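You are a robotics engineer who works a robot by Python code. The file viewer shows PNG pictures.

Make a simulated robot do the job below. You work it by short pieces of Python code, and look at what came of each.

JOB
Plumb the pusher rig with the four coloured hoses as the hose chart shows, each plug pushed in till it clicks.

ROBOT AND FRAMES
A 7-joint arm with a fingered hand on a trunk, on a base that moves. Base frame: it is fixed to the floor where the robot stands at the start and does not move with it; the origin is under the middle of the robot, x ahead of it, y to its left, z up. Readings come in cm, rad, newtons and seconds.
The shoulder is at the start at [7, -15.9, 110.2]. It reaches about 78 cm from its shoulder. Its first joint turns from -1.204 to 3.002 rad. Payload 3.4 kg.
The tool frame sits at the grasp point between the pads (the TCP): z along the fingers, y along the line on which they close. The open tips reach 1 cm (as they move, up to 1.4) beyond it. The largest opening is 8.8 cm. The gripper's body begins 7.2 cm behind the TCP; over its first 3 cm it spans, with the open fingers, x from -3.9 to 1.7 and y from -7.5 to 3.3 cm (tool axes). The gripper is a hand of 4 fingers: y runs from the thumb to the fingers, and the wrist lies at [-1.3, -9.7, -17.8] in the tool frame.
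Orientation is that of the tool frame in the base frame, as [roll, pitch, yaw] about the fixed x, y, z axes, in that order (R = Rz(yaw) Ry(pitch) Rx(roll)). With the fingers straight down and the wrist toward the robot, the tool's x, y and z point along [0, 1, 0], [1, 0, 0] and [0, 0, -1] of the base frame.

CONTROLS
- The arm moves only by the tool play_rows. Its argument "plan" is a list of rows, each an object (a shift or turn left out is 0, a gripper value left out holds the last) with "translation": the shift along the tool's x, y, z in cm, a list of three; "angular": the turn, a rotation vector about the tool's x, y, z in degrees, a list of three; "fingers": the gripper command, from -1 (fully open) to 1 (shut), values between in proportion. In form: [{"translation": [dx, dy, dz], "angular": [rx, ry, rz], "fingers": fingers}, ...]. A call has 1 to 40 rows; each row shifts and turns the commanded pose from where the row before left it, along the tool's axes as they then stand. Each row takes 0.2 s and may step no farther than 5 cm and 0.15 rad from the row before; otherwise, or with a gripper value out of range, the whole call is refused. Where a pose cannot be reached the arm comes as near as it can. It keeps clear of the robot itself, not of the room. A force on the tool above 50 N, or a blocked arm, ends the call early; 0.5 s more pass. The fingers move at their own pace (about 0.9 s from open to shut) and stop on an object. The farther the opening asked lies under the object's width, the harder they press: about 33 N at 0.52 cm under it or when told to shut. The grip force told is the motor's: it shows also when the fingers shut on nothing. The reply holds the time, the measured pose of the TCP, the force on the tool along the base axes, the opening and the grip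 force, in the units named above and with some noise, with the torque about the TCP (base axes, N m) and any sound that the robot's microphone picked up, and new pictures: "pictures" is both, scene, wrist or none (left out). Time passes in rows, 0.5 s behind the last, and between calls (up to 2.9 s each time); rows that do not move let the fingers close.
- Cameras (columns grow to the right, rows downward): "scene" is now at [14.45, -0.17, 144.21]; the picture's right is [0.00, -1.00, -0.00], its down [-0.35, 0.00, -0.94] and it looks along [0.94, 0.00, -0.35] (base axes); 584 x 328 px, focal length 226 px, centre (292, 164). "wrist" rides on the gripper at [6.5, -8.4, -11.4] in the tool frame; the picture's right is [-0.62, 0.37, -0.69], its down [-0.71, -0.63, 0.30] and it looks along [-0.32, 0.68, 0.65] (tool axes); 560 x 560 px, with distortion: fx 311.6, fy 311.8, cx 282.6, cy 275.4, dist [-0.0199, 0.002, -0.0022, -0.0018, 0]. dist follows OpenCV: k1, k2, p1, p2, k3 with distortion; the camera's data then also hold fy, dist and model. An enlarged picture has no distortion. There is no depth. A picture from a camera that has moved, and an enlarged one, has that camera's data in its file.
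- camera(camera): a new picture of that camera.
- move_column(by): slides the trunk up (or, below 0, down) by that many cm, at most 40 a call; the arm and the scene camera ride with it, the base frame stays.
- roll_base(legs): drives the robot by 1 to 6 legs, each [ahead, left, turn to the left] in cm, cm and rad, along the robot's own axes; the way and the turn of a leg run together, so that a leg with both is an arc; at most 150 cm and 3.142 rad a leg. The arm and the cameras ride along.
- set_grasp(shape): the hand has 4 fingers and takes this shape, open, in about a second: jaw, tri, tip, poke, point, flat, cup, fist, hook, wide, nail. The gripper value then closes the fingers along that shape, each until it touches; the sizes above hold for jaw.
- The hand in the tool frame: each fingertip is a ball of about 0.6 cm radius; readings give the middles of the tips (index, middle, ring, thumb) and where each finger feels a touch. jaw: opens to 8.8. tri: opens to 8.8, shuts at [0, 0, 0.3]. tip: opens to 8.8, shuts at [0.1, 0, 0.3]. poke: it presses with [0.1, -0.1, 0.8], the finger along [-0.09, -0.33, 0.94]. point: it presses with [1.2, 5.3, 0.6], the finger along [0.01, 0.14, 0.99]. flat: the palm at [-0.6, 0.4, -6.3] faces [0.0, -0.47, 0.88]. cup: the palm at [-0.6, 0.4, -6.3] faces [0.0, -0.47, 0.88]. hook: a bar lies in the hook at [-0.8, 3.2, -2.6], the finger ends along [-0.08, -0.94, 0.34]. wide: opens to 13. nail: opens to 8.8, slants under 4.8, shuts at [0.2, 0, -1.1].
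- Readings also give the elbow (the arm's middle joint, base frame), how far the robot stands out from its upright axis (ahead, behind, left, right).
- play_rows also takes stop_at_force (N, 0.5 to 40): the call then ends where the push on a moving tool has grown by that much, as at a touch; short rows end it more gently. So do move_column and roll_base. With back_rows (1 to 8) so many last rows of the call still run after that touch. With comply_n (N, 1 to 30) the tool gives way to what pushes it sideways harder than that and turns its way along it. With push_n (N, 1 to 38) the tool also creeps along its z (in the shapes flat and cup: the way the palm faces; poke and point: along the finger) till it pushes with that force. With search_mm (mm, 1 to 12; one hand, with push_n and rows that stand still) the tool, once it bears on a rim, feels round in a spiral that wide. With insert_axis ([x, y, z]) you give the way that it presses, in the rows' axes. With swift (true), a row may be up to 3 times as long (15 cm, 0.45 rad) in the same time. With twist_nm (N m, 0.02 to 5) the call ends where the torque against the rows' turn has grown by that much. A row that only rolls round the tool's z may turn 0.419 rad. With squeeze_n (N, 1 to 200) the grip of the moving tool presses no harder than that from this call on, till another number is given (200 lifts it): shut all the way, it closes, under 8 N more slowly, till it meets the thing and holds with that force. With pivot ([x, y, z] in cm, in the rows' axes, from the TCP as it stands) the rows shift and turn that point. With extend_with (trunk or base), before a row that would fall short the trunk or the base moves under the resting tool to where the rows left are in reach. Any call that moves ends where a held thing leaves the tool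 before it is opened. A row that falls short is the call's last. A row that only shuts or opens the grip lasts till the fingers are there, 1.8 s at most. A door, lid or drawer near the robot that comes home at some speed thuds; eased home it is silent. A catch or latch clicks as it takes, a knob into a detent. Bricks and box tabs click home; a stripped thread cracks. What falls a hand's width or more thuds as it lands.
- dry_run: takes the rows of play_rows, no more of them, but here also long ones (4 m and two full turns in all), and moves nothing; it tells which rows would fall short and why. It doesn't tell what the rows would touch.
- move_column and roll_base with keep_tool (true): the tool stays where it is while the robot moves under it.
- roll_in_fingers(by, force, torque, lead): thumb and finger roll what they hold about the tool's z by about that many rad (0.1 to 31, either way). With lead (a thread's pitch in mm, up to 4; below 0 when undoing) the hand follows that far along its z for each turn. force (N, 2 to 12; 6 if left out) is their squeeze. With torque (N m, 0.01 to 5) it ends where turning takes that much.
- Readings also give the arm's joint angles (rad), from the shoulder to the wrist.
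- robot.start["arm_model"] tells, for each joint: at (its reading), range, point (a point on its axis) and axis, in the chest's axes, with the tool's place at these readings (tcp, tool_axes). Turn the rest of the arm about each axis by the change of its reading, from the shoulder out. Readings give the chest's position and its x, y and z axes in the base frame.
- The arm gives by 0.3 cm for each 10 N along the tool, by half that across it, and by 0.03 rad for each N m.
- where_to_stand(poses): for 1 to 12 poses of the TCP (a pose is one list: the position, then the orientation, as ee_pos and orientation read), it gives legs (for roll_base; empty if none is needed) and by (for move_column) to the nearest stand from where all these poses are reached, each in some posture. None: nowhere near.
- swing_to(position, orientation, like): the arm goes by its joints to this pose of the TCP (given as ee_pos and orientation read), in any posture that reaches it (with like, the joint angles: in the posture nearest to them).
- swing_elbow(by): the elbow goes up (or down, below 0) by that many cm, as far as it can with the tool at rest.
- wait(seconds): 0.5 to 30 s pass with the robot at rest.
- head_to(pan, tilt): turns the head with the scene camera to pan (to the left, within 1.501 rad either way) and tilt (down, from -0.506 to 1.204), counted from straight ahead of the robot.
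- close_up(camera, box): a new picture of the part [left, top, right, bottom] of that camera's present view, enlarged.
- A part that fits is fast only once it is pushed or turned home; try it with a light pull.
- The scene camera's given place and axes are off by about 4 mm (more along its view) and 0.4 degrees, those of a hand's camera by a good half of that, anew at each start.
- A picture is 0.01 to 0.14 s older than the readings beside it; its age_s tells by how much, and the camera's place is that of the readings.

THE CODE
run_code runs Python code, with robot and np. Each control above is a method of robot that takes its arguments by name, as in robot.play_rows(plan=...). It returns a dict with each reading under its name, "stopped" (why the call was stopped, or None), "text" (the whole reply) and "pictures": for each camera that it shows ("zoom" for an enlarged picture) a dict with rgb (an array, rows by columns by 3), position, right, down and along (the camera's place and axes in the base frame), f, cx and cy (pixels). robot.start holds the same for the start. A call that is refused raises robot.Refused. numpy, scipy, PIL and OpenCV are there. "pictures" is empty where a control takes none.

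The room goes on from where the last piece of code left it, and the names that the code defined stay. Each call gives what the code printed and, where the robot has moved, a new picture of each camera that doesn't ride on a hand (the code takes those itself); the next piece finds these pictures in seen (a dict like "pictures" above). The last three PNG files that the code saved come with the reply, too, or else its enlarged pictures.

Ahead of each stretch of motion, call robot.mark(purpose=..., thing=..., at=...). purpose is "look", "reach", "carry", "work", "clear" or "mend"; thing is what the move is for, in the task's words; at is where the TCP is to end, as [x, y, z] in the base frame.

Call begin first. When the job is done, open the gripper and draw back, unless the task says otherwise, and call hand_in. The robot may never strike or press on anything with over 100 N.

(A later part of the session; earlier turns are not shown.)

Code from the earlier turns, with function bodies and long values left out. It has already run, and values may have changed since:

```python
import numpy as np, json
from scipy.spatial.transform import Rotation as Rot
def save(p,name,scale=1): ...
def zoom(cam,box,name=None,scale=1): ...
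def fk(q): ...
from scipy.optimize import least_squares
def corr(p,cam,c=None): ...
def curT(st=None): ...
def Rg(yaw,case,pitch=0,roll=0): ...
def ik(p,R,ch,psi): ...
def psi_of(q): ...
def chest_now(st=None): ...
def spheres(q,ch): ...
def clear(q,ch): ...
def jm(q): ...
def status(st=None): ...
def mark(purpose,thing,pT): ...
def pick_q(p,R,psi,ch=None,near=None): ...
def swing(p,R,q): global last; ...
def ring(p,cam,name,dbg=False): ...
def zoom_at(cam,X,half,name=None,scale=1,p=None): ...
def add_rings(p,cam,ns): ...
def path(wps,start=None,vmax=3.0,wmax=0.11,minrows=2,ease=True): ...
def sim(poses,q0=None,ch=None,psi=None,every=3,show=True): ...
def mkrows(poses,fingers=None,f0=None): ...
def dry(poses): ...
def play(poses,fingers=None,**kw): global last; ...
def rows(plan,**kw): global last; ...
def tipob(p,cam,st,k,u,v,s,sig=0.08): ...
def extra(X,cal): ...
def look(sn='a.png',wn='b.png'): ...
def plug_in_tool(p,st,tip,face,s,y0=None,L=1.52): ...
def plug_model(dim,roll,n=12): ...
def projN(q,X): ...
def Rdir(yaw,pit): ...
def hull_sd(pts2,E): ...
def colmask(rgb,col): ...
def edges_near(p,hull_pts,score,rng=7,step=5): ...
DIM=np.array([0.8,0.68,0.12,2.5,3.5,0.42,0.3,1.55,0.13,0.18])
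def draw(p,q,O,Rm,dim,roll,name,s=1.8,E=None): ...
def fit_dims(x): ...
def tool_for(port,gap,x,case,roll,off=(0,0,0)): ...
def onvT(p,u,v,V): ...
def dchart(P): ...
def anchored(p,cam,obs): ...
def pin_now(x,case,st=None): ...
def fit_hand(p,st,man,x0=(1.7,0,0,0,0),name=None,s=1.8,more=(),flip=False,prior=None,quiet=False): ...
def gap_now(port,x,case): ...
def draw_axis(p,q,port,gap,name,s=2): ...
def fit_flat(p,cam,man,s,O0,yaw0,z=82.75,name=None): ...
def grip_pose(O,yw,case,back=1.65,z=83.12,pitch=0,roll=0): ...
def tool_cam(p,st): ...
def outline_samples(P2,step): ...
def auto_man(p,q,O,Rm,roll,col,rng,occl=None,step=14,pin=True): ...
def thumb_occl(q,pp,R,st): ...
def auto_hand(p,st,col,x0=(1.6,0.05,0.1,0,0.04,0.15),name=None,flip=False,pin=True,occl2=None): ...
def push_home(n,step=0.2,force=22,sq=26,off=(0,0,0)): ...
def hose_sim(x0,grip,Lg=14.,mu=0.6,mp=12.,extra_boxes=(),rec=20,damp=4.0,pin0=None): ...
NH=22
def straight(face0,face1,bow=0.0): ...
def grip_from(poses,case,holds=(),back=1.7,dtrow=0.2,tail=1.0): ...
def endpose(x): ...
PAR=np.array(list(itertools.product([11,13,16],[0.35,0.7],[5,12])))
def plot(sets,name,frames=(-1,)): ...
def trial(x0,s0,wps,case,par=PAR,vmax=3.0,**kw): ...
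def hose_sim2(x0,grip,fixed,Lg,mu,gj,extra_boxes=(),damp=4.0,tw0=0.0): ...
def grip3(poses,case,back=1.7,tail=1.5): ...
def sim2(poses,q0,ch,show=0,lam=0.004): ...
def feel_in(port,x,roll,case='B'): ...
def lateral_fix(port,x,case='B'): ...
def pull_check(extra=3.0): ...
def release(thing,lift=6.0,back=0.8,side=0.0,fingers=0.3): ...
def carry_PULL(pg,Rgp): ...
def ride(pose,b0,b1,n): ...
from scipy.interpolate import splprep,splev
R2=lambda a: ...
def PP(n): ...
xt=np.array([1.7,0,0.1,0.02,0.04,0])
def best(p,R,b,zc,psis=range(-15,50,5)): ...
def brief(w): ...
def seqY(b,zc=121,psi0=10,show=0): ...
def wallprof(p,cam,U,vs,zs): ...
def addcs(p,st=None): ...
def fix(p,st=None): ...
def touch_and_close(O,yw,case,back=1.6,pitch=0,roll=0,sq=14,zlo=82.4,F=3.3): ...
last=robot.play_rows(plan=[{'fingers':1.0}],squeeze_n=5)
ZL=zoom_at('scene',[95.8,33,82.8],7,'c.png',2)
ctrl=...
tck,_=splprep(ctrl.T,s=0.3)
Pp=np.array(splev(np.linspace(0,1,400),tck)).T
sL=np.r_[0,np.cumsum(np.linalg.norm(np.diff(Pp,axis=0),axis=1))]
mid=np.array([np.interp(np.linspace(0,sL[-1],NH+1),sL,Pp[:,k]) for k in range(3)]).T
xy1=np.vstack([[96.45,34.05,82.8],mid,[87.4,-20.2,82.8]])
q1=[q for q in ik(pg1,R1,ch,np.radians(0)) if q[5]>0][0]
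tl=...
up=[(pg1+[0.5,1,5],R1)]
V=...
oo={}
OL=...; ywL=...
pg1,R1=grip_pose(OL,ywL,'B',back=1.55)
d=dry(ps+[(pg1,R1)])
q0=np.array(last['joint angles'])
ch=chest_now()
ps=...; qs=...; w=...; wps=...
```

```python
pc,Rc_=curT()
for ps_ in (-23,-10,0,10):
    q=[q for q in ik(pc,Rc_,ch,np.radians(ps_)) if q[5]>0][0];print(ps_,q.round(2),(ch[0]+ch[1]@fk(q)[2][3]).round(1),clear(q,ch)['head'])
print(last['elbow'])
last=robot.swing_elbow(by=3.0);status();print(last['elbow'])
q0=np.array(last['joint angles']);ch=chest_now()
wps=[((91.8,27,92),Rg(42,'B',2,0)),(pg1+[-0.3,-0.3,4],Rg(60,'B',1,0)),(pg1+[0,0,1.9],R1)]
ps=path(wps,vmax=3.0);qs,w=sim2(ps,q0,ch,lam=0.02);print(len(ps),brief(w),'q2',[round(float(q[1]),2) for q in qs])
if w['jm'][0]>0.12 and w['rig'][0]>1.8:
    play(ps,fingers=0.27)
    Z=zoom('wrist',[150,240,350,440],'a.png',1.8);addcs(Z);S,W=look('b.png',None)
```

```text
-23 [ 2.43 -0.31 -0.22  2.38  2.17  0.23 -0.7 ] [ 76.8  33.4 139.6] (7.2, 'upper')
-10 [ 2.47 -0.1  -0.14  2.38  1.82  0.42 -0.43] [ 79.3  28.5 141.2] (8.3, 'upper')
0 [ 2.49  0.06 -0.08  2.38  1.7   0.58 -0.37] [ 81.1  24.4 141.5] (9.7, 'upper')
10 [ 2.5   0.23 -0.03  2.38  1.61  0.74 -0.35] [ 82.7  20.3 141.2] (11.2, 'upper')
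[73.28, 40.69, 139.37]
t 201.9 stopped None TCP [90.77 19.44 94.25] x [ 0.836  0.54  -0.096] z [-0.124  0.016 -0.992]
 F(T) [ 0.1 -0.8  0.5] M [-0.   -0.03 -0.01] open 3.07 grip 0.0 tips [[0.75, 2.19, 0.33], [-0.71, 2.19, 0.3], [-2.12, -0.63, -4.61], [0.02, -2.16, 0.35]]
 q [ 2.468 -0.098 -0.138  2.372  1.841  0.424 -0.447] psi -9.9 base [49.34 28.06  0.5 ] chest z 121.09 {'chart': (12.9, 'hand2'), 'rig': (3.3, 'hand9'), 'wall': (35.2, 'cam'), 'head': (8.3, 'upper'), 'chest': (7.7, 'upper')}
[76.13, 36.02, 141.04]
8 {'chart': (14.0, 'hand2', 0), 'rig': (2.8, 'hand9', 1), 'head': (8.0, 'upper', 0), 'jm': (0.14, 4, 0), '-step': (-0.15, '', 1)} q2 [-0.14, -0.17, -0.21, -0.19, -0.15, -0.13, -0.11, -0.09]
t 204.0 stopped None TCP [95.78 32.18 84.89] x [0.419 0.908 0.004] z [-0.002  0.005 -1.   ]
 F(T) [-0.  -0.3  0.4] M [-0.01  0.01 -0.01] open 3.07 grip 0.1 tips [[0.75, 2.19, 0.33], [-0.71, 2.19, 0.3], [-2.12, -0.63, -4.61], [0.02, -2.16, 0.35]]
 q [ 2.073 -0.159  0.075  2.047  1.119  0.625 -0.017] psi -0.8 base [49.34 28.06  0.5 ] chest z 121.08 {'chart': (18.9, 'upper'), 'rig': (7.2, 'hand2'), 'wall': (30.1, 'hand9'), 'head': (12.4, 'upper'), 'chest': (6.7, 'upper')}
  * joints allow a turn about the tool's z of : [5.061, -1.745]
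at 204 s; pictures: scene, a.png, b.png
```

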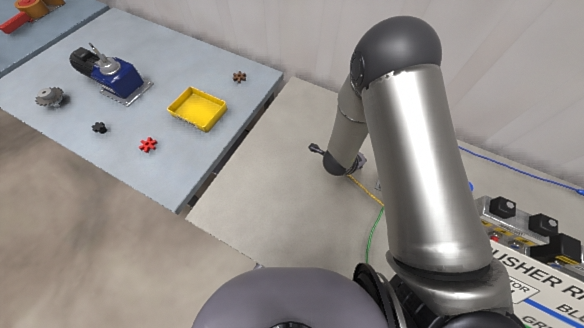

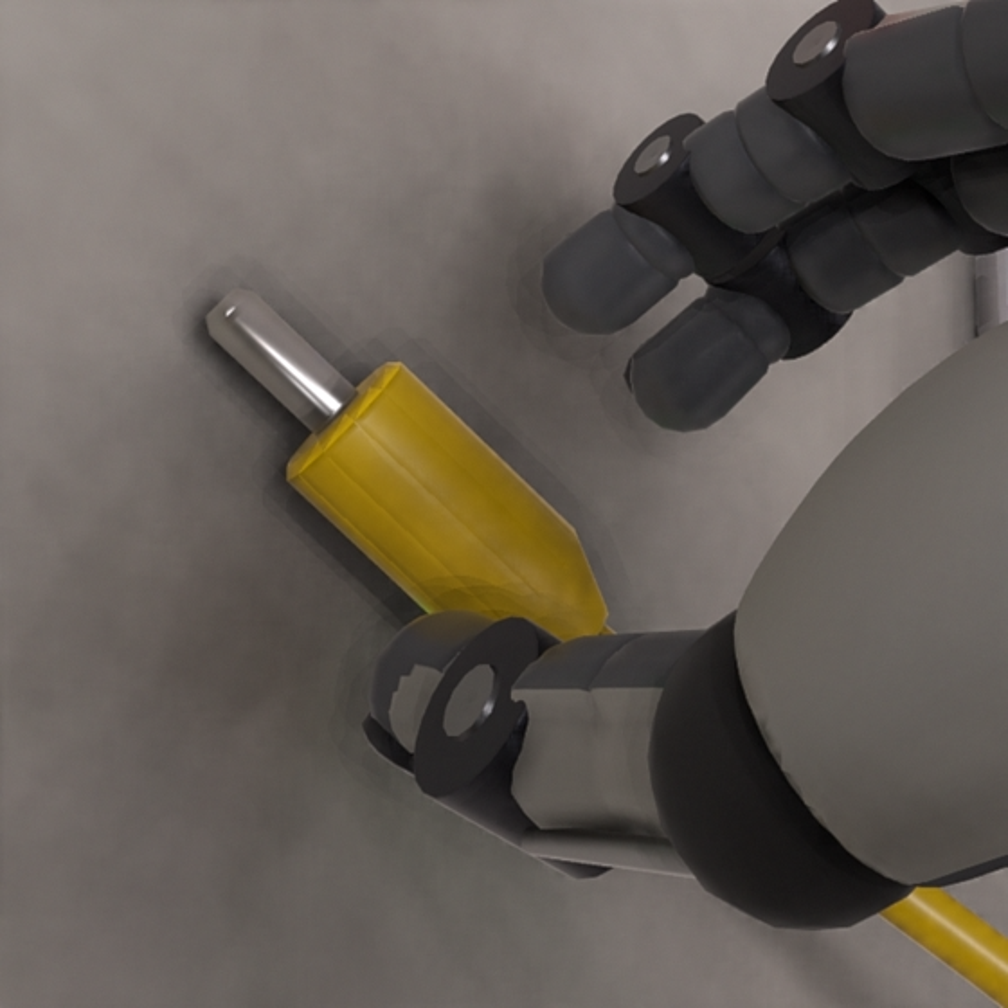

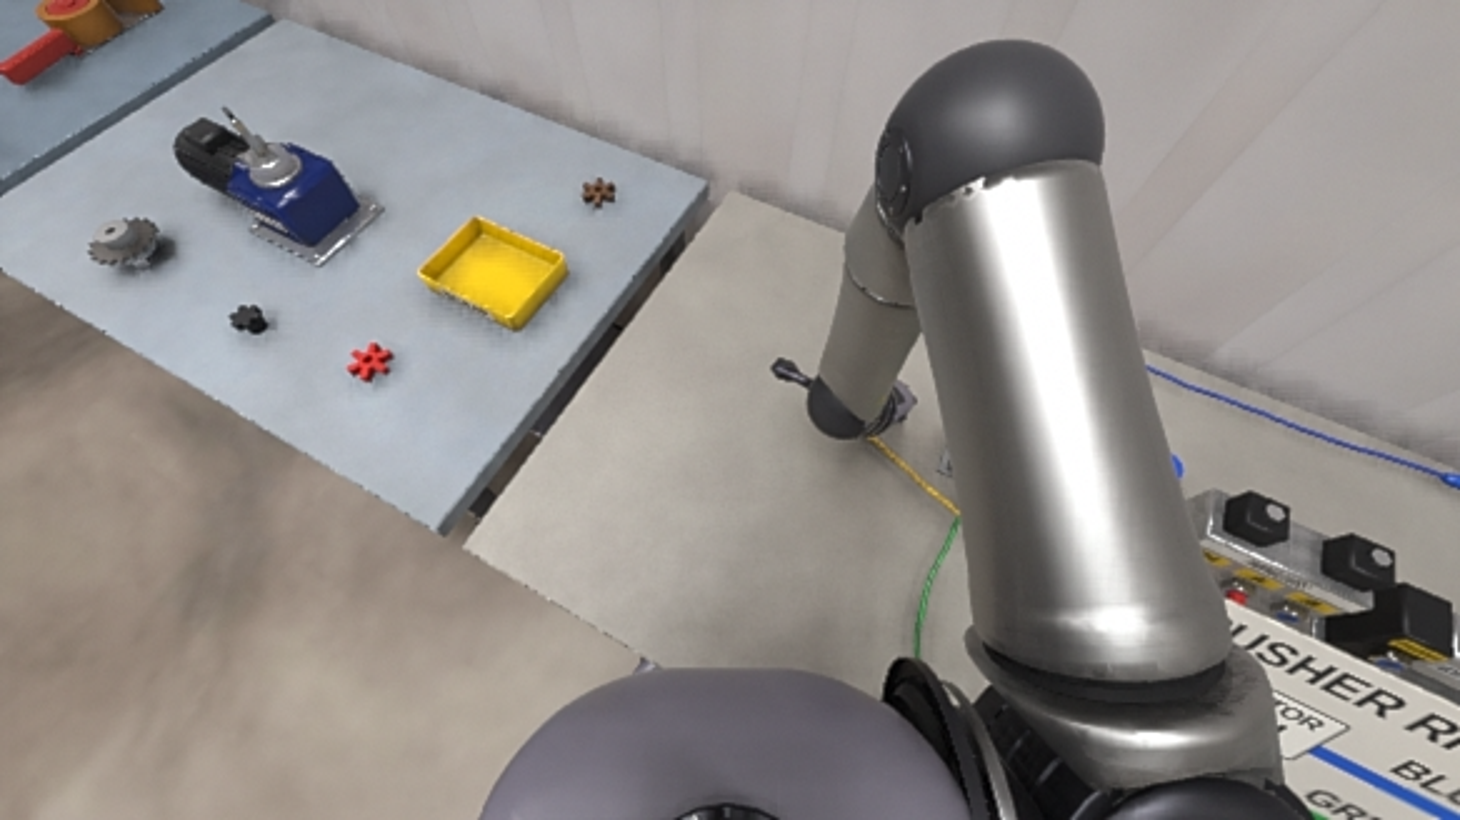

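```python
def fit_tilt(p,cam,man,s,O0,yaw0,name=None):
    q=corr(p,cam)
    def pose(x): return np.array([x[0],x[1],82.75]),Rdir(x[2],0)@Rot.from_euler('y',x[4]).as_matrix()
    def f(x):
        O,Rm=pose(x);r=[]
        for M,E in zip(plug_model(DIM,x[3]),man):
            if len(E): r+=list(hull_sd(projN(q,O+M@Rm.T),np.array(E)/s))
        return np.array(r+[x[3]*0.1])
    b=min((least_squares(f,[O0[0],O0[1],np.radians(yaw0),ro,0.1]) for ro in (0,0.15,0.3,0.45)),key=lambda s:s.cost);O,Rm=pose(b.x)
    print('cost',round(b.cost,1),'face',O.round(2),'yaw',np.degrees(b.x[2]).round(1),'nose down',np.degrees(b.x[4]).round(1),'dir',Rm[:,0].round(3))
    if name: draw(p,q,O,Rm,DIM,b.x[3],name,s)
    return O,np.degrees(b.x[2]),np.degrees(b.x[4])
sl=[(287,468),(290,483),(340,532),(400,588),(425,611),(386,363),(401,364),(450,411),(520,478),(574,529),(592,570),(607,612),(300,445),(370,378)]
pn=[(205,320),(211,338),(255,381),(305,427),(236,289),(254,291),(295,330),(345,379),(218,302)]
OL2,ywL2,tilt=fit_tilt(fix(Z),'w',(sl,pn),1.8,OL,ywL,name='a.png')
q0=np.array(last['joint angles']);ch=chest_now()
up=[(pg1+[0.5,1,5],R1)]
tl=[((89.8,20,97),Rg(12,'B',-2,7)),((90.3,6,93),Rg(3,'B',-5,13)),((90.5,-8,91.3),Rg(0,'B',-5,17)),((90.3,-14.3,90.0),Rg(0,'B',-4,18)),tool_for('B',2.9,xt,'B',18,(0,0,0.3))]
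wM=up+[((103,49,103),Rg(64,'B',24,-2)),((113,58,123),Rg(64,'B',44,-6)),((108,58,131),Rg(63,'B',54,-6)),((93,51,128),Rg(54,'B',46,-4)),((89,38,111),Rg(36,'B',18,0))]
ps=path(wM+tl,start=(pg1,R1),vmax=3.6,wmax=0.12);qs,w=sim2(ps,q0,ch,lam=0.02,show=3);print(len(ps),brief(w))
o=hose_sim(xy1,grip_from([(pg1,R1)]+ps,'B',tail=1.5),*PAR[[0,1,2,3,5,7]].T);print(endpose(o[-1]).tolist())
print('  track',[endpose(o[i])[1].tolist() for i in range(10,len(o),5)])
```

```text
cost 1.9 face [96.45 33.68 82.75] yaw 59.0 nose down 11.2 dir [ 0.506  0.841 -0.194]
   2 [96.9 34.6 90.8] [ 2.26 -0.06  0.17  2.11  1.22  0.67 -0.18] psi 5 jm (0.34, 2) chart (18.9, 'upper') rig (9.5, 'hand2')
   5 [99.9 42.8 97.4] [ 2.38 -0.05  0.3   1.99  1.37  0.68 -0.28] psi 10 jm (0.35, 2) chart (18.9, 'upper') rig (17.0, 'hand2')
   8 [103.7  49.9 104.4] [ 2.42 -0.02  0.4   1.79  1.46  0.71 -0.38] psi 14 jm (0.38, 2) chart (18.9, 'upper') rig (24.9, 'hand2')
   11 [109.3  55.2 113. ] [ 2.4   0.01  0.46  1.5   1.57  0.72 -0.61] psi 18 jm (0.41, 2) chart (18.9, 'upper') rig (33.3, 'hand2')
   14 [113.   58.  122.1] [ 2.4   0.04  0.53  1.26  1.64  0.73 -0.77] psi 22 jm (0.44, 2) chart (18.9, 'upper') rig (34.0, 'upper')
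   17 [107.9  58.  131. ] [ 2.64  0.07  0.58  1.45  1.56  0.74 -0.55] psi 20 jm (0.33, 1) chart (18.9, 'upper') rig (34.8, 'upper')
   20 [ 97.4  54.3 129.6] [ 2.85  0.11  0.75  1.8   1.64  1.03 -0.4 ] psi 18 jm (0.12, 1) chart (18.9, 'upper') rig (34.8, 'upper')
   23 [ 91.7  48.7 125.9] [ 2.87  0.23  0.89  2.01  1.75  1.29 -0.34] psi 23 jm (0.09, 1) chart (18.9, 'upper') rig (34.8, 'upper')
   26 [ 89.5  42.5 116.7] [ 2.7   0.32  0.93  2.18  1.8   1.46 -0.2 ] psi 33 jm (0.26, 1) chart (18.9, 'upper') rig (26.7, 'hand9')
   29 [ 89.   35.3 108.3] [ 2.55  0.45  0.8   2.31  1.79  1.48 -0.1 ] psi 41 jm (0.2, 4) chart (18.7, 'upper') rig (16.6, 'hand9')
   32 [ 89.4  27.1 101.2] [ 2.49  0.67  0.54  2.39  1.68  1.41 -0.08] psi 47 jm (0.12, 4) chart (16.1, 'hand2') rig (7.6, 'hand9')
   35 [89.9 18.1 96.2] [ 2.59  0.94  0.16  2.38  1.54  1.37 -0.23] psi 51 jm (0.13, 4) chart (9.6, 'hand2') rig (5.5, 'hand9')
   38 [90.3  7.8 93.3] [ 2.91  0.87 -0.5   2.32  1.5   0.99 -0.46] psi 35 jm (0.06, 1) chart (5.5, 'hand5') rig (4.4, 'hand9')
   41 [90.5 -2.7 92. ] [ 2.92  0.79 -0.88  2.13  1.63  0.62 -0.81] psi 16 jm (0.04, 1) chart (5.0, 'hand5') rig (3.9, 'hand9')
   44 [ 90.4 -13.5  90.4] [ 2.94  0.9  -1.15  1.82  1.99  0.44 -1.37] psi 8 jm (0.03, 1) chart (4.4, 'fore') rig (3.7, 'hand4')
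   46 [ 89.7 -15.3  87.4] [ 2.81  0.97 -1.15  1.76  2.05  0.27 -1.42] psi 1 jm (0.16, 1) chart (2.2, 'fore') rig (3.4, 'cam')
47 {'chart': (2.2, 'fore', 46), 'rig': (3.4, 'cam', 46), 'head': (4.0, 'upper', 21), 'jm': (0.02, 1, 40), '-step': (-0.24, '', 37)}
[[89.0, 34.0, 83.0, 86.0, 4.0], [96.0, 33.0, 83.0, 74.0, 2.0], [95.0, 34.0, 83.0, 74.0, 3.0], [97.0, 34.0, 83.0, 71.0, 2.0], [92.0, 34.0, 83.0, 82.0, 2.0], [98.0, 33.0, 83.0, 23.0, 3.0]]
  track [[91.0, 8.0, 83.0, -106.0, 3.0], [98.0, 28.0, 83.0, -119.0, -1.0], [100.0, 34.0, 83.0, -96.0, -18.0], [99.0, 34.0, 83.0, -40.0, 0.0], [99.0, 35.0, 83.0, -20.0, 2.0], [99.0, 35.0, 83.0, -21.0, 2.0], [100.0, 37.0, 83.0, 16.0, 2.0], [97.0, 35.0, 83.0, 71.0, 2.0], [96.0, 33.0, 83.0, 74.0, 2.0], [96.0, 33.0, 83.0, 74.0, 2.0]]
at 204 s; pictures: a.png
```

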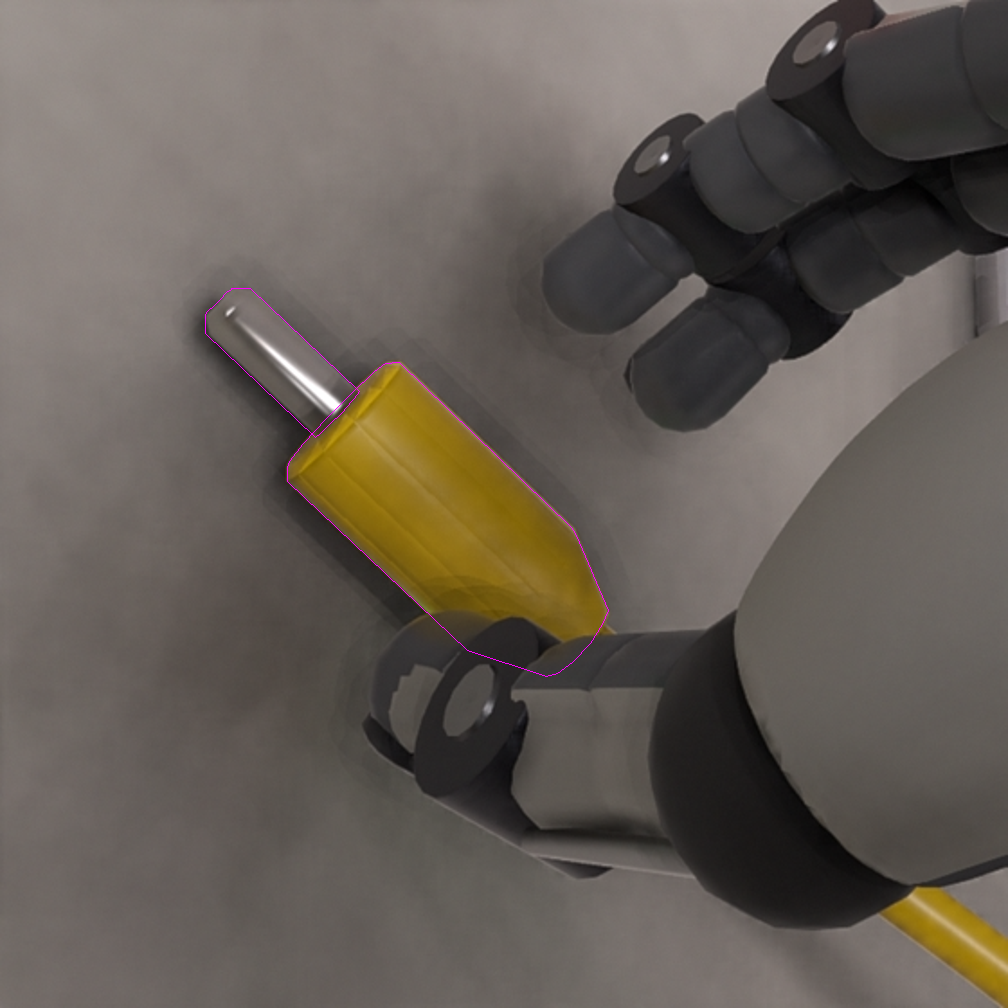

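```python
def touch_down(O,yw,pitch=0,roll=0,xf=1.52,F=3.0):
    R=Rg(yw,'B',pitch,roll);pt=np.array(O)-R@[xf,-0.03,0.2];print('aim',pt.round(2))
    ps=path([(pt+[0,0,1.0],R),(pt+[0,0,0.35],R)],vmax=0.8,wmax=0.09,ease=False)+[(pt+[0,0,dz],R) for dz in np.arange(0.2,-0.6,-0.15)]
    play(ps,stop_at_force=F);return curT()[0][2]-pt[2]
print(touch_down(OL2,ywL2,pitch=-10))
Z=zoom('wrist',[150,220,310,380]);addcs(Z);xg=auto_hand(fix(Z),last,'yellow',x0=(1.52,0,0.2,0,0,0.15),name='a.png')
```

```text
aim [95.72 32.41 83.21]
t 206.6 stopped stopped in row 10: the force on the tool changed by as much as was asked; the commanded pose now lies on the row's line, as far along as the tool got TCP [95.84 32.4  83.18] x [ 0.511  0.842 -0.176] z [-0.09  -0.151 -0.984]
 F(T) [ 0.6 -0.2  0.5] M [-0.05 -0.03 -0.03] open 3.11 grip 0.1 tips [[0.75, 2.19, 0.33], [-0.71, 2.19, 0.3], [-2.12, -0.63, -4.61], [0.02, -2.16, 0.35]]
 q [ 1.972 -0.143  0.138  1.838  1.611  0.737 -0.497] psi 4.7 base [49.34 28.06  0.5 ] chest z 121.23 {'chart': (18.7, 'upper'), 'rig': (8.7, 'hand2'), 'wall': (30.1, 'hand9'), 'head': (13.2, 'upper'), 'chest': (6.7, 'upper')}
  * touch : [[1.1, 2.33, 1.01], None, None, None]
  * joints allow a turn about the tool's z of : [4.887, -4.712]
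  * stopped in row 10 : the force on the tool changed by as much as was asked; the commanded pose now lies on the row's line, as far along as the tool got
-0.030906780656181354
auto 24 32 cost 4.6 face [1.36 0.03 0.29] yaw,pitch,roll [-0.4 -0.4  0.5] tip [2.96 0.02 0.3 ]
at 207 s; pictures: scene, a.png
```

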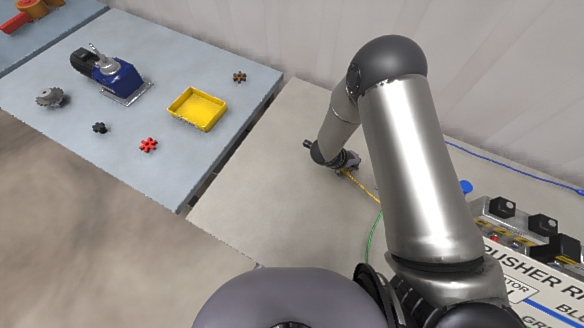

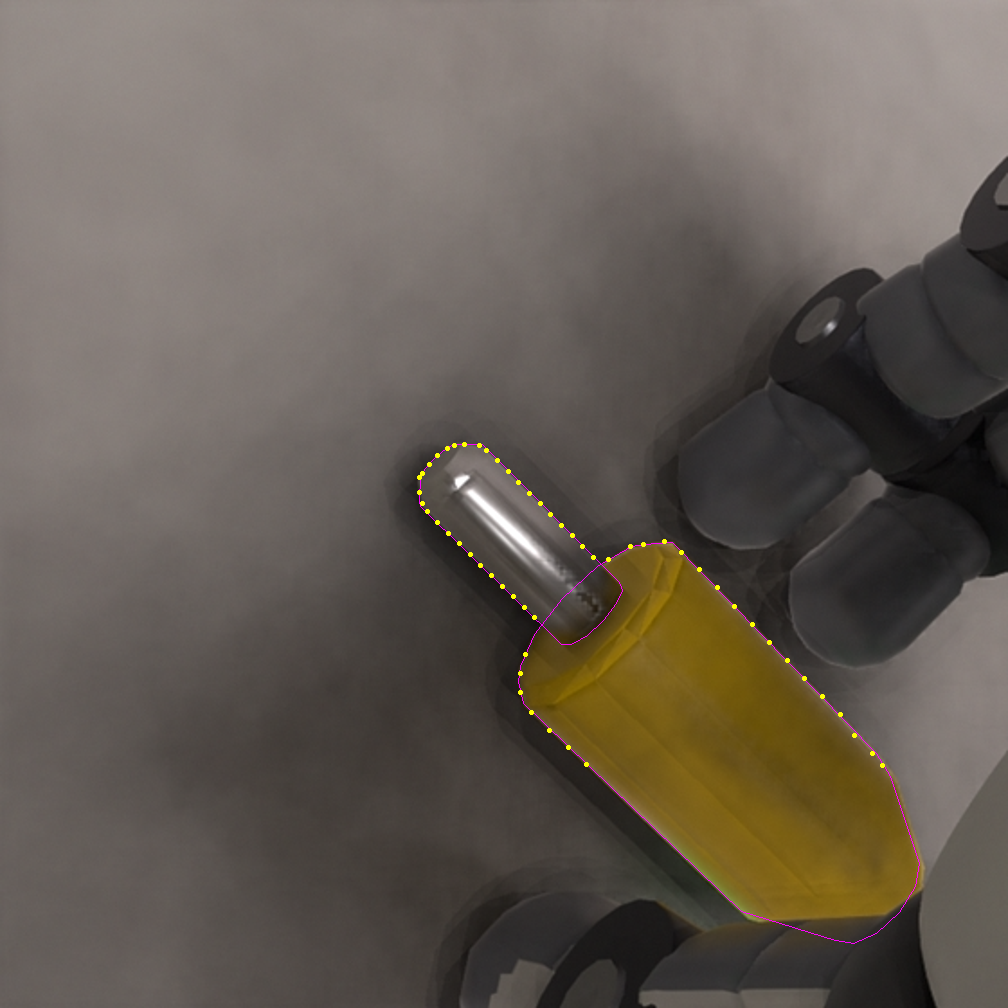

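```python
p0,R0=curT()
wM=[(p0+[0.5,1,5],R0),((103,49,103),Rg(62,'B',20,-2)),((113,58,123),Rg(63,'B',42,-6)),((108,58,131),Rg(63,'B',53,-6)),((93,51,127),Rg(54,'B',46,-4)),((89,38,110),Rg(36,'B',18,0))]
psA=path(wM,vmax=3.6,wmax=0.125);qs,w=sim2(psA,np.array(last['joint angles']),chest_now(),lam=0.02);print(len(psA),brief(w));dry(psA)
rows([{'translation':[-0.12,0,0.07],'fingers':0.55},{'fingers':1.0},{'fingers':1.0}],squeeze_n=9)
Z=zoom('wrist',[150,220,310,380]);addcs(Z);xg=auto_hand(fix(Z),last,'yellow',x0=(1.52,0,0.2,0,0,0.0),name='a.png')
```

```text
30 {'chart': (18.8, 'upper', 0), 'rig': (8.9, 'hand2', 0), 'head': (5.2, 'upper', 21), 'jm': (0.12, 1, 22), '-step': (-0.14, '', 17)}
dry: every row is in reach
t 208.2 stopped None TCP [95.65 32.31 83.13] x [ 0.511  0.842 -0.176] z [-0.088 -0.152 -0.984]
 F(T) [1.1 0.5 3.2] M [-0.   -0.05 -0.02] open 1.0 grip 9.3 tips [[0.88, 1.1, 0.31], [-0.74, 1.07, 0.34], [-2.08, -0.51, -4.91], [0.05, -1.15, 0.24]]
 q [ 1.974 -0.145  0.136  1.845  1.606  0.733 -0.49 ] psi 4.5 base [49.34 28.06  0.5 ] chest z 121.24 {'chart': (18.7, 'upper'), 'rig': (8.6, 'hand2'), 'wall': (30.3, 'hand9'), 'head': (13.2, 'upper'), 'chest': (6.7, 'upper')}
  * mean force : [0.93, -0.21, 2.79]
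  * touch : [[0.85, 0.89, 0.53], [-0.67, 0.68, 0.16], None, [0.02, -0.73, 0.17]]
  * joints allow a turn about the tool's z of : [4.887, -4.712]
auto 26 32 cost 3.6 face [ 1.63 -0.04  0.08] yaw,pitch,roll [-0.8 -0.8  8.7] tip [ 3.23 -0.07  0.1 ]
at 208 s; pictures: scene, a.png
```

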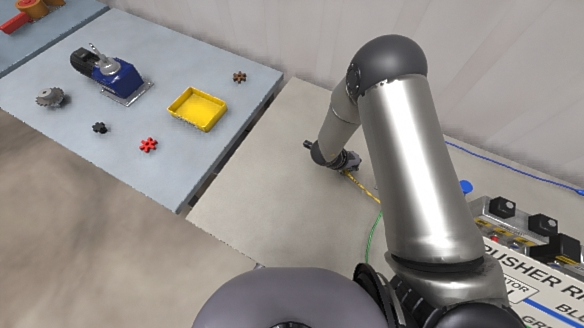

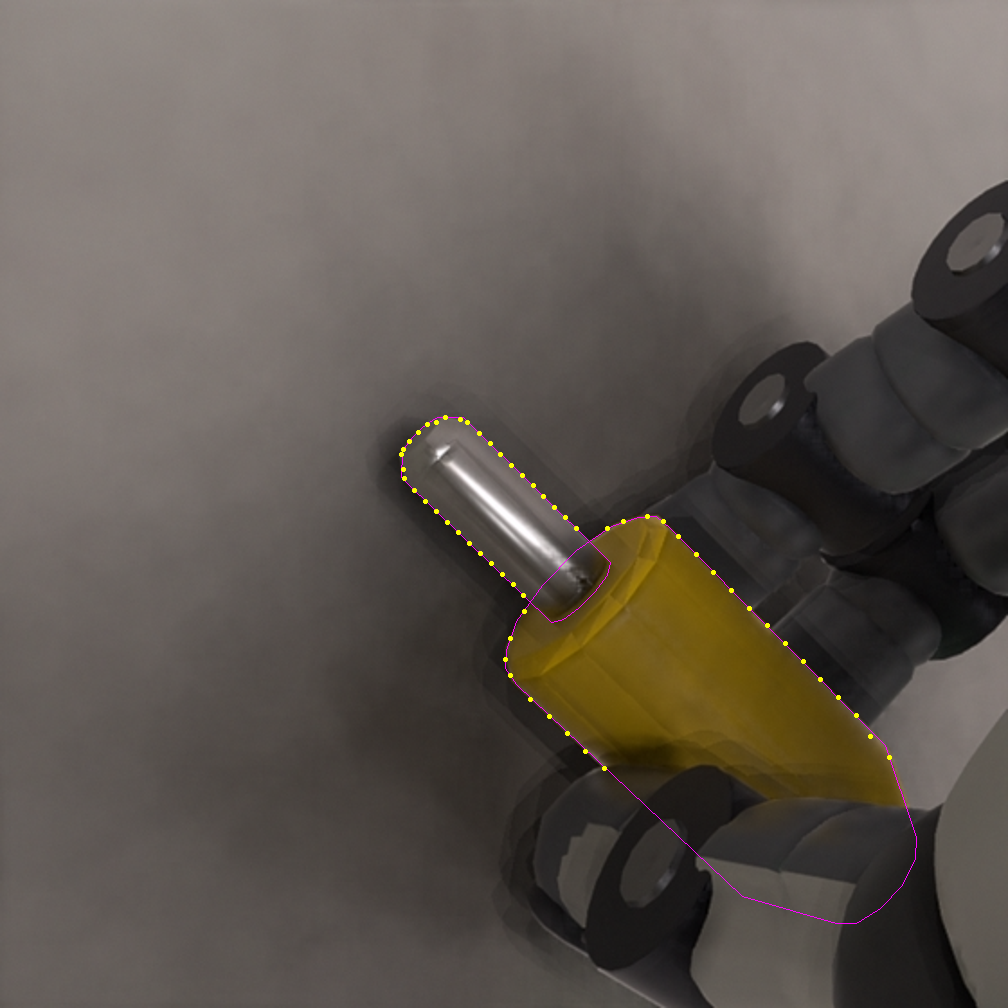

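```python
p0,R0=curT();wM[0]=(p0+[0.5,1,5],R0)
psA=path(wM,vmax=3.6,wmax=0.125)
mark('carry','yellow hose, first plug',tool_for('B',0,xg,'B',18)[0])
play(psA)
Z=zoom('wrist',[150,220,310,380]);S=robot.camera(camera='scene')['pictures']['scene'];W=robot.camera(camera='wrist')['pictures']['wrist']
addcs(Z);xg=auto_hand(fix(Z),last,'yellow',x0=xg,name='a.png');save(S,'b.png',2.5);save(W,'c.png',1.6)
```

```text
t 214.8 stopped None TCP [ 89.05  37.92 110.06] x [0.77  0.557 0.312] z [ 0.253  0.182 -0.95 ]
 F(T) [-0.1 -0.3  0.7] M [0.   0.02 0.03] open 0.93 grip 8.6 tips [[0.88, 1.1, 0.31], [-0.82, 1.1, 0.29], [-2.06, -0.4, -5.6], [-0.02, -1.17, 0.32]]
 q [ 2.555  0.375  0.862  2.267  1.784  1.491 -0.105] psi 38.9 base [49.34 28.06  0.5 ] chest z 121.27 {'chart': (19.2, 'upper'), 'rig': (19.7, 'hand9'), 'wall': (38.8, 'hand9'), 'head': (11.0, 'upper'), 'chest': (10.9, 'upper')}
  * touch : [[0.87, 0.77, 0.16], [-0.82, 0.7, 0.22], None, [0.04, -0.69, 0.22]]
  * joints allow a turn about the tool's z of : [3.491, -0.524]
auto 26 32 cost 5.1 face [1.54 0.13 0.19] yaw,pitch,roll [ 1.8 -0.4  7.4] tip [3.14 0.19 0.2 ]
at 215 s; pictures: scene, a.png, b.png, c.png
```

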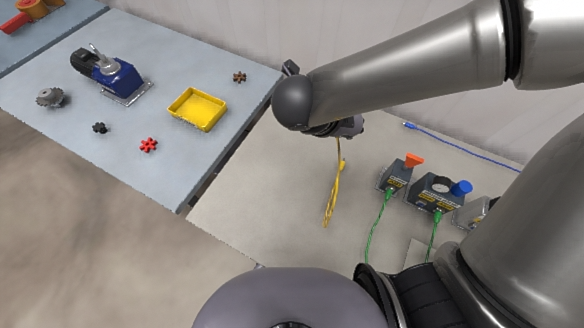

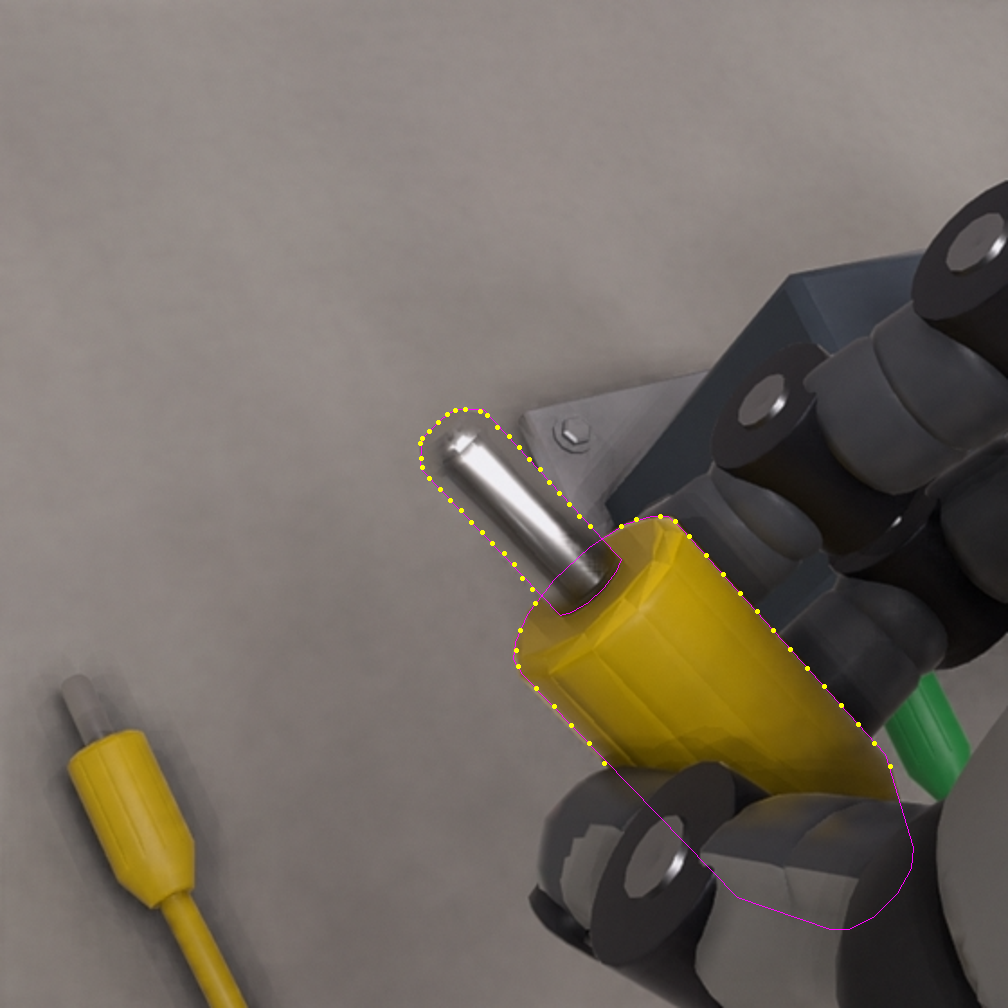

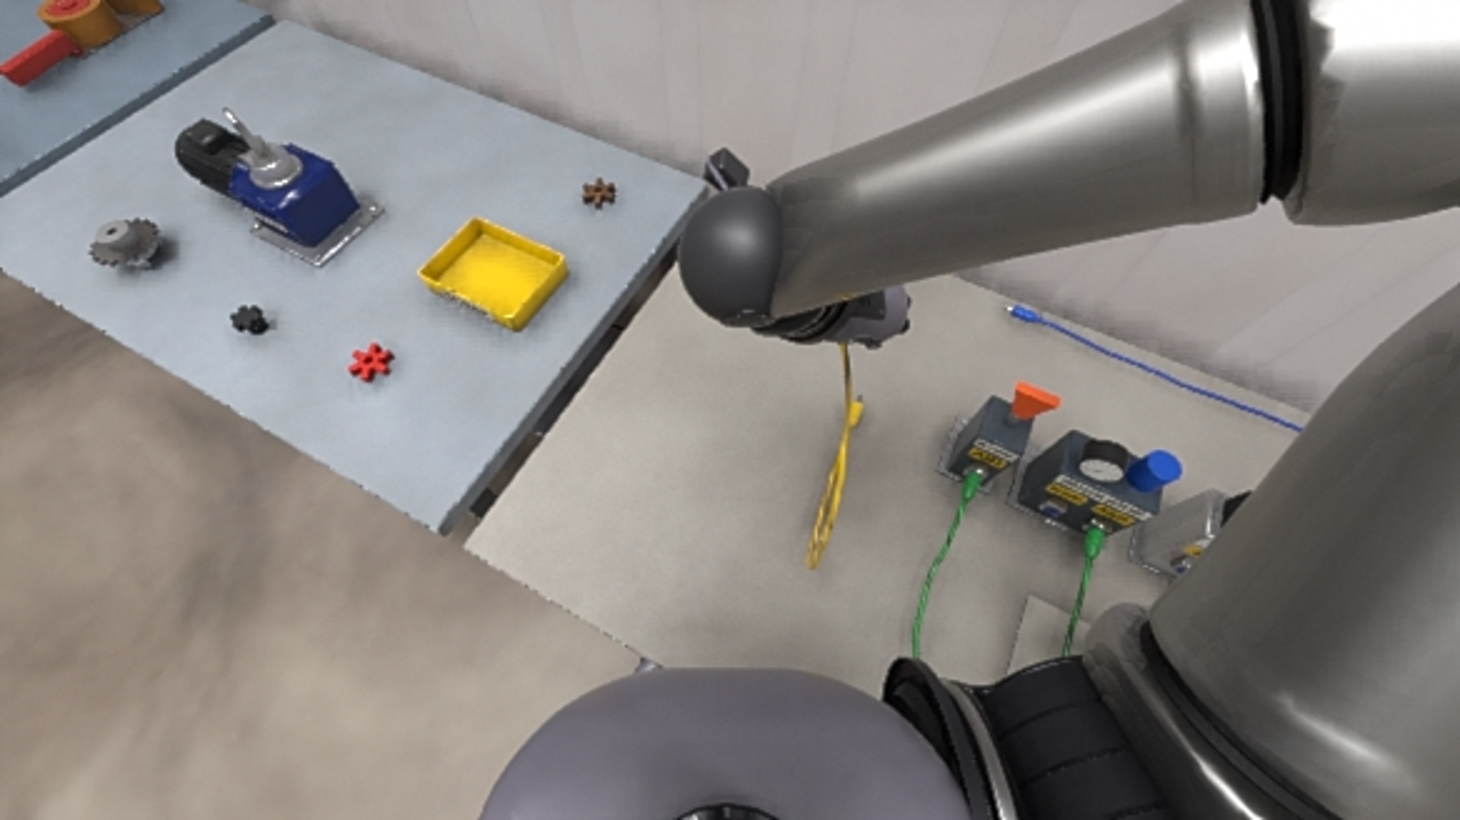

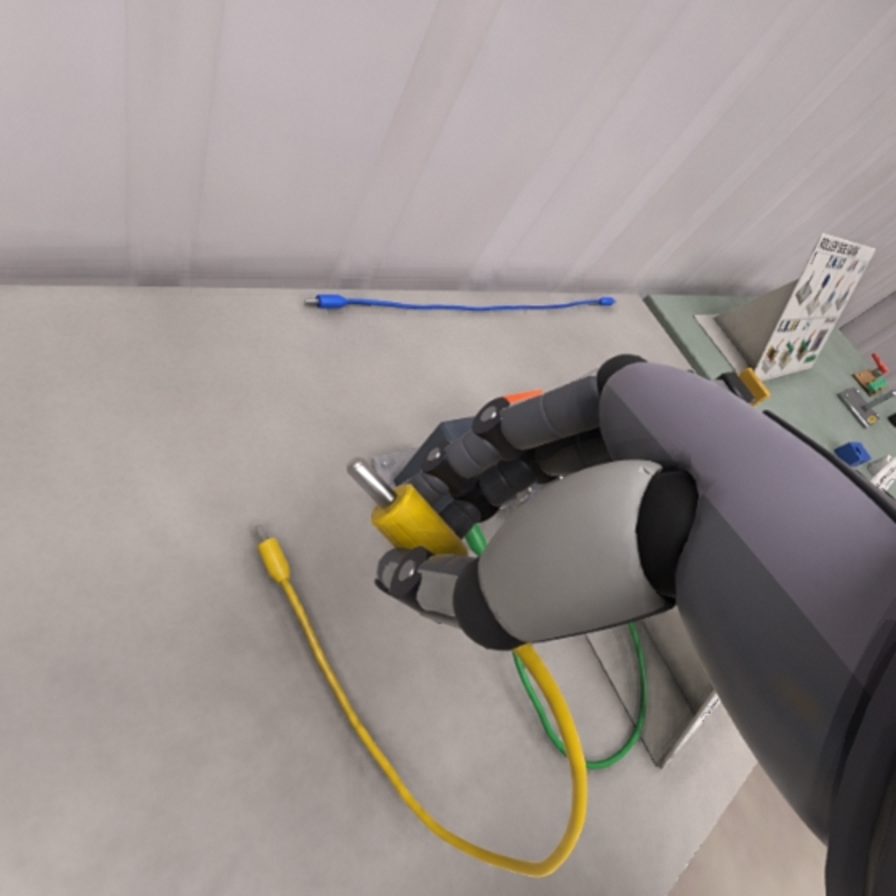

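```python
xg=np.array([1.57,0.08,0.15,0.05,0.03,0.15]);q0=np.array(last['joint angles']);ch=chest_now()
w2=[((90.5,21,96.5),Rg(14,'B',-3,6)),((90.5,6,92.3),Rg(4,'B',-6,11)),((90.5,-8,91.0),Rg(1,'B',-5,15)),((90.3,-14.3,89.8),Rg(1,'B',-4,17)),tool_for('B',2.7,xg,'B',17,(0,0,0.1))]
ps2=path(w2,vmax=3.3,wmax=0.12);qs,w=sim2(ps2,q0,ch,lam=0.02);print(len(ps2),brief(w));d=dry(ps2)
if 'every row' in d['text'] and w['rig'][0]>2 and w['chart'][0]>1.8:
    play(ps2)
    Z=zoom('wrist',[150,220,310,380]);S=robot.camera(camera='scene')['pictures']['scene'];W=robot.camera(camera='wrist')['pictures']['wrist']
    addcs(Z);xa=auto_hand(fix(Z),last,'yellow',x0=xg,name='a.png');save(S,'b.png',2.5);save(W,'c.png',1.6)
```

```text
20 {'chart': (2.0, 'fore', 19), 'rig': (3.2, 'cam', 19), 'head': (11.5, 'upper', 0), 'jm': (0.05, 1, 17), '-step': (-0.21, '', 9)}
dry: every row is in reach
t 218.9 stopped stopped in row 19: the held thing left the tool; the commanded pose is now the measured one TCP [90.37 -9.81 90.84] x [ 0.996  0.04  -0.081] z [-0.089  0.27  -0.959]
 F(T) [-0.4  0.6 -0.4] M [-0.02  0.02  0.02] open 0.49 grip 8.1 tips [[0.7, 0.53, 0.2], [-0.72, 0.53, 0.15], [-2.06, -0.4, -5.6], [0.16, -0.11, -0.01]]
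 q [ 2.766  0.789 -1.018  1.951  1.916  0.382 -1.161] psi 2.0 base [49.34 28.06  0.5 ] chest z 121.25 {'chart': (4.8, 'fore'), 'rig': (3.7, 'hand4'), 'wall': (30.3, 'cam'), 'head': (14.0, 'upper'), 'chest': (14.5, 'upper')}
  * joints allow a turn about the tool's z of : [2.443, -3.84]
  * stopped in row 19 : the held thing left the tool; the commanded pose is now the measured one
auto 0 6 cost 1.5 face [ 1.28 -0.03  0.07] yaw,pitch,roll [-1.3  0.2 33.4] tip [ 2.88 -0.07  0.07]
at 220 s; pictures: scene, a.png, b.png, c.png
```

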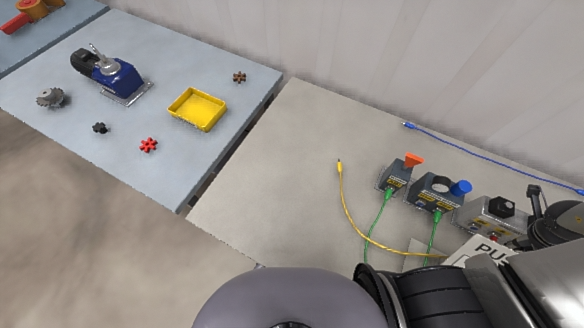

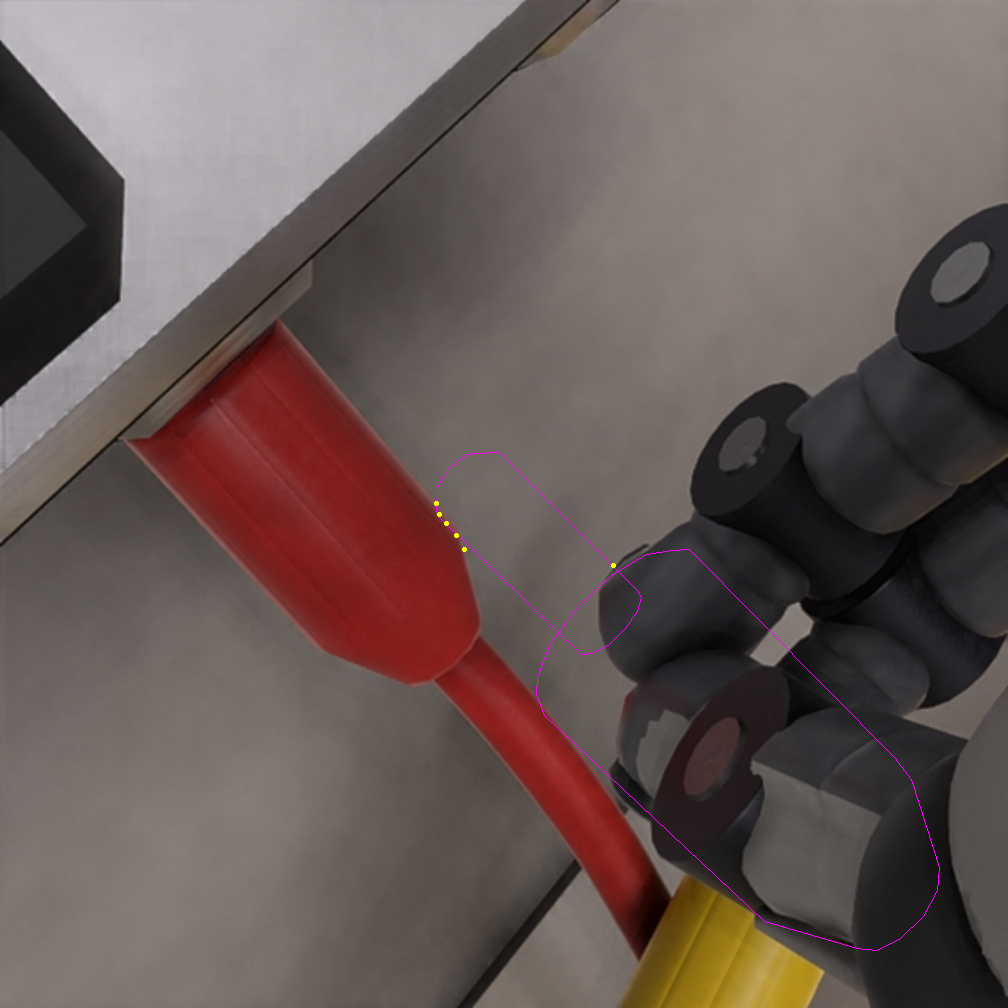

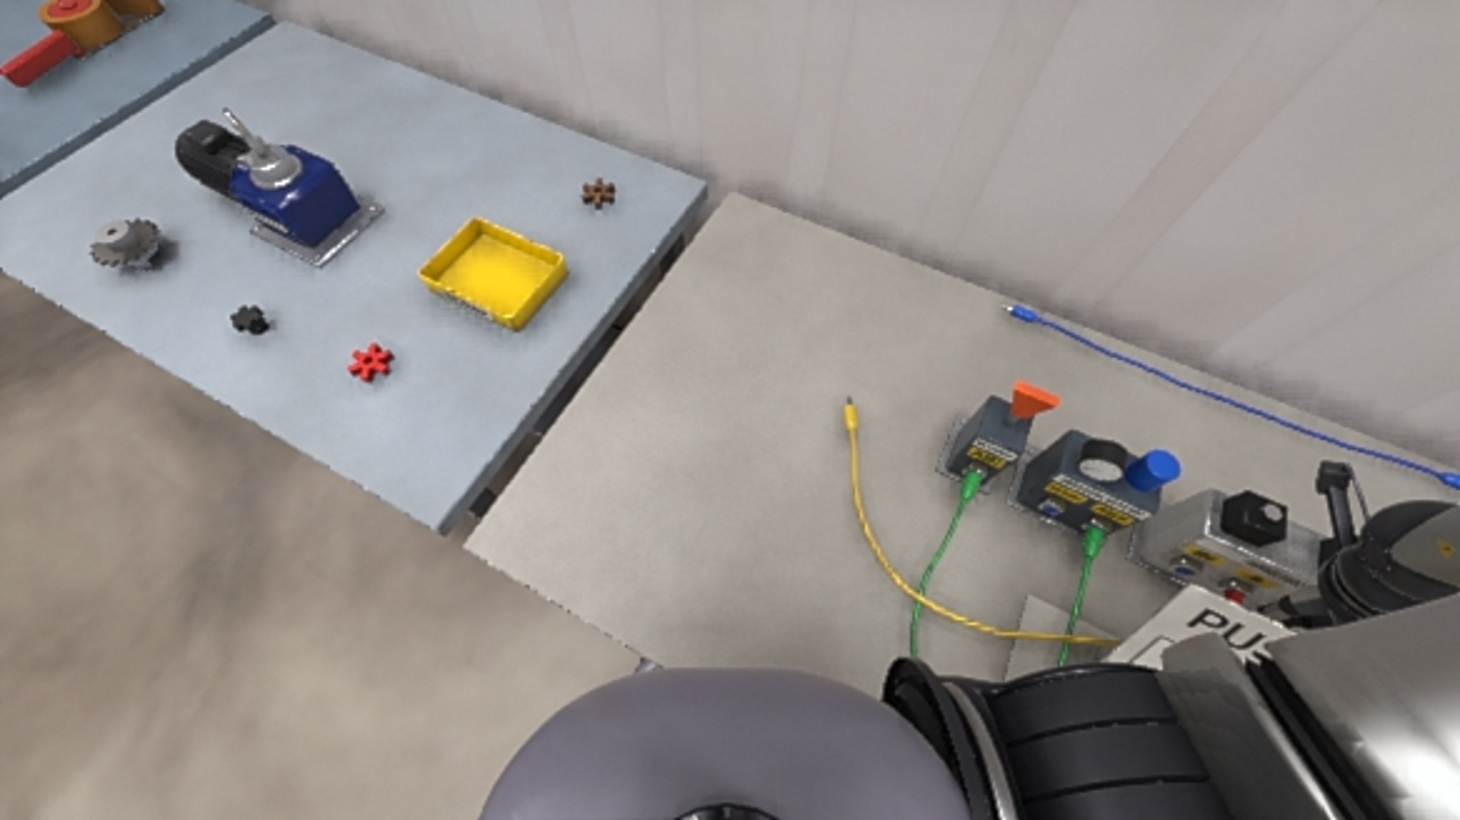

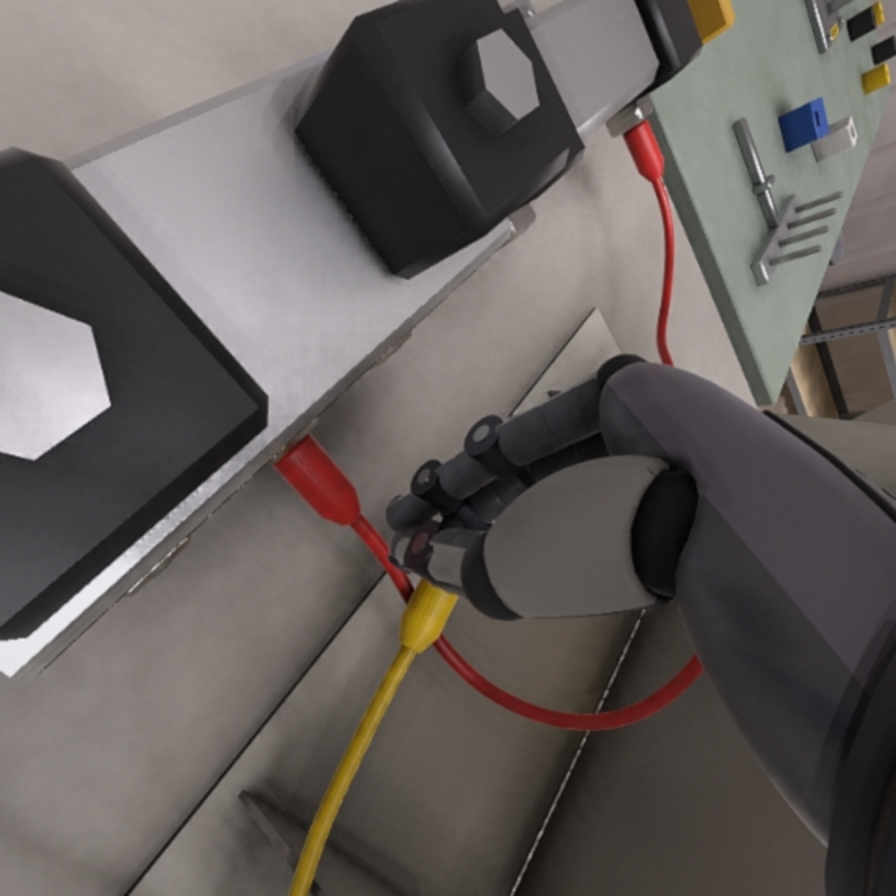

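```python
Z=zoom('wrist',[210,320,330,440],'a.png',1.8);W=robot.camera(camera='wrist')['pictures']['wrist'];save(W,'b.png',1.6)
ZS=zoom('scene',[400,200,560,290],'c.png',2.4)
```

```text
at 224 s; pictures: a.png, b.png, c.png
```

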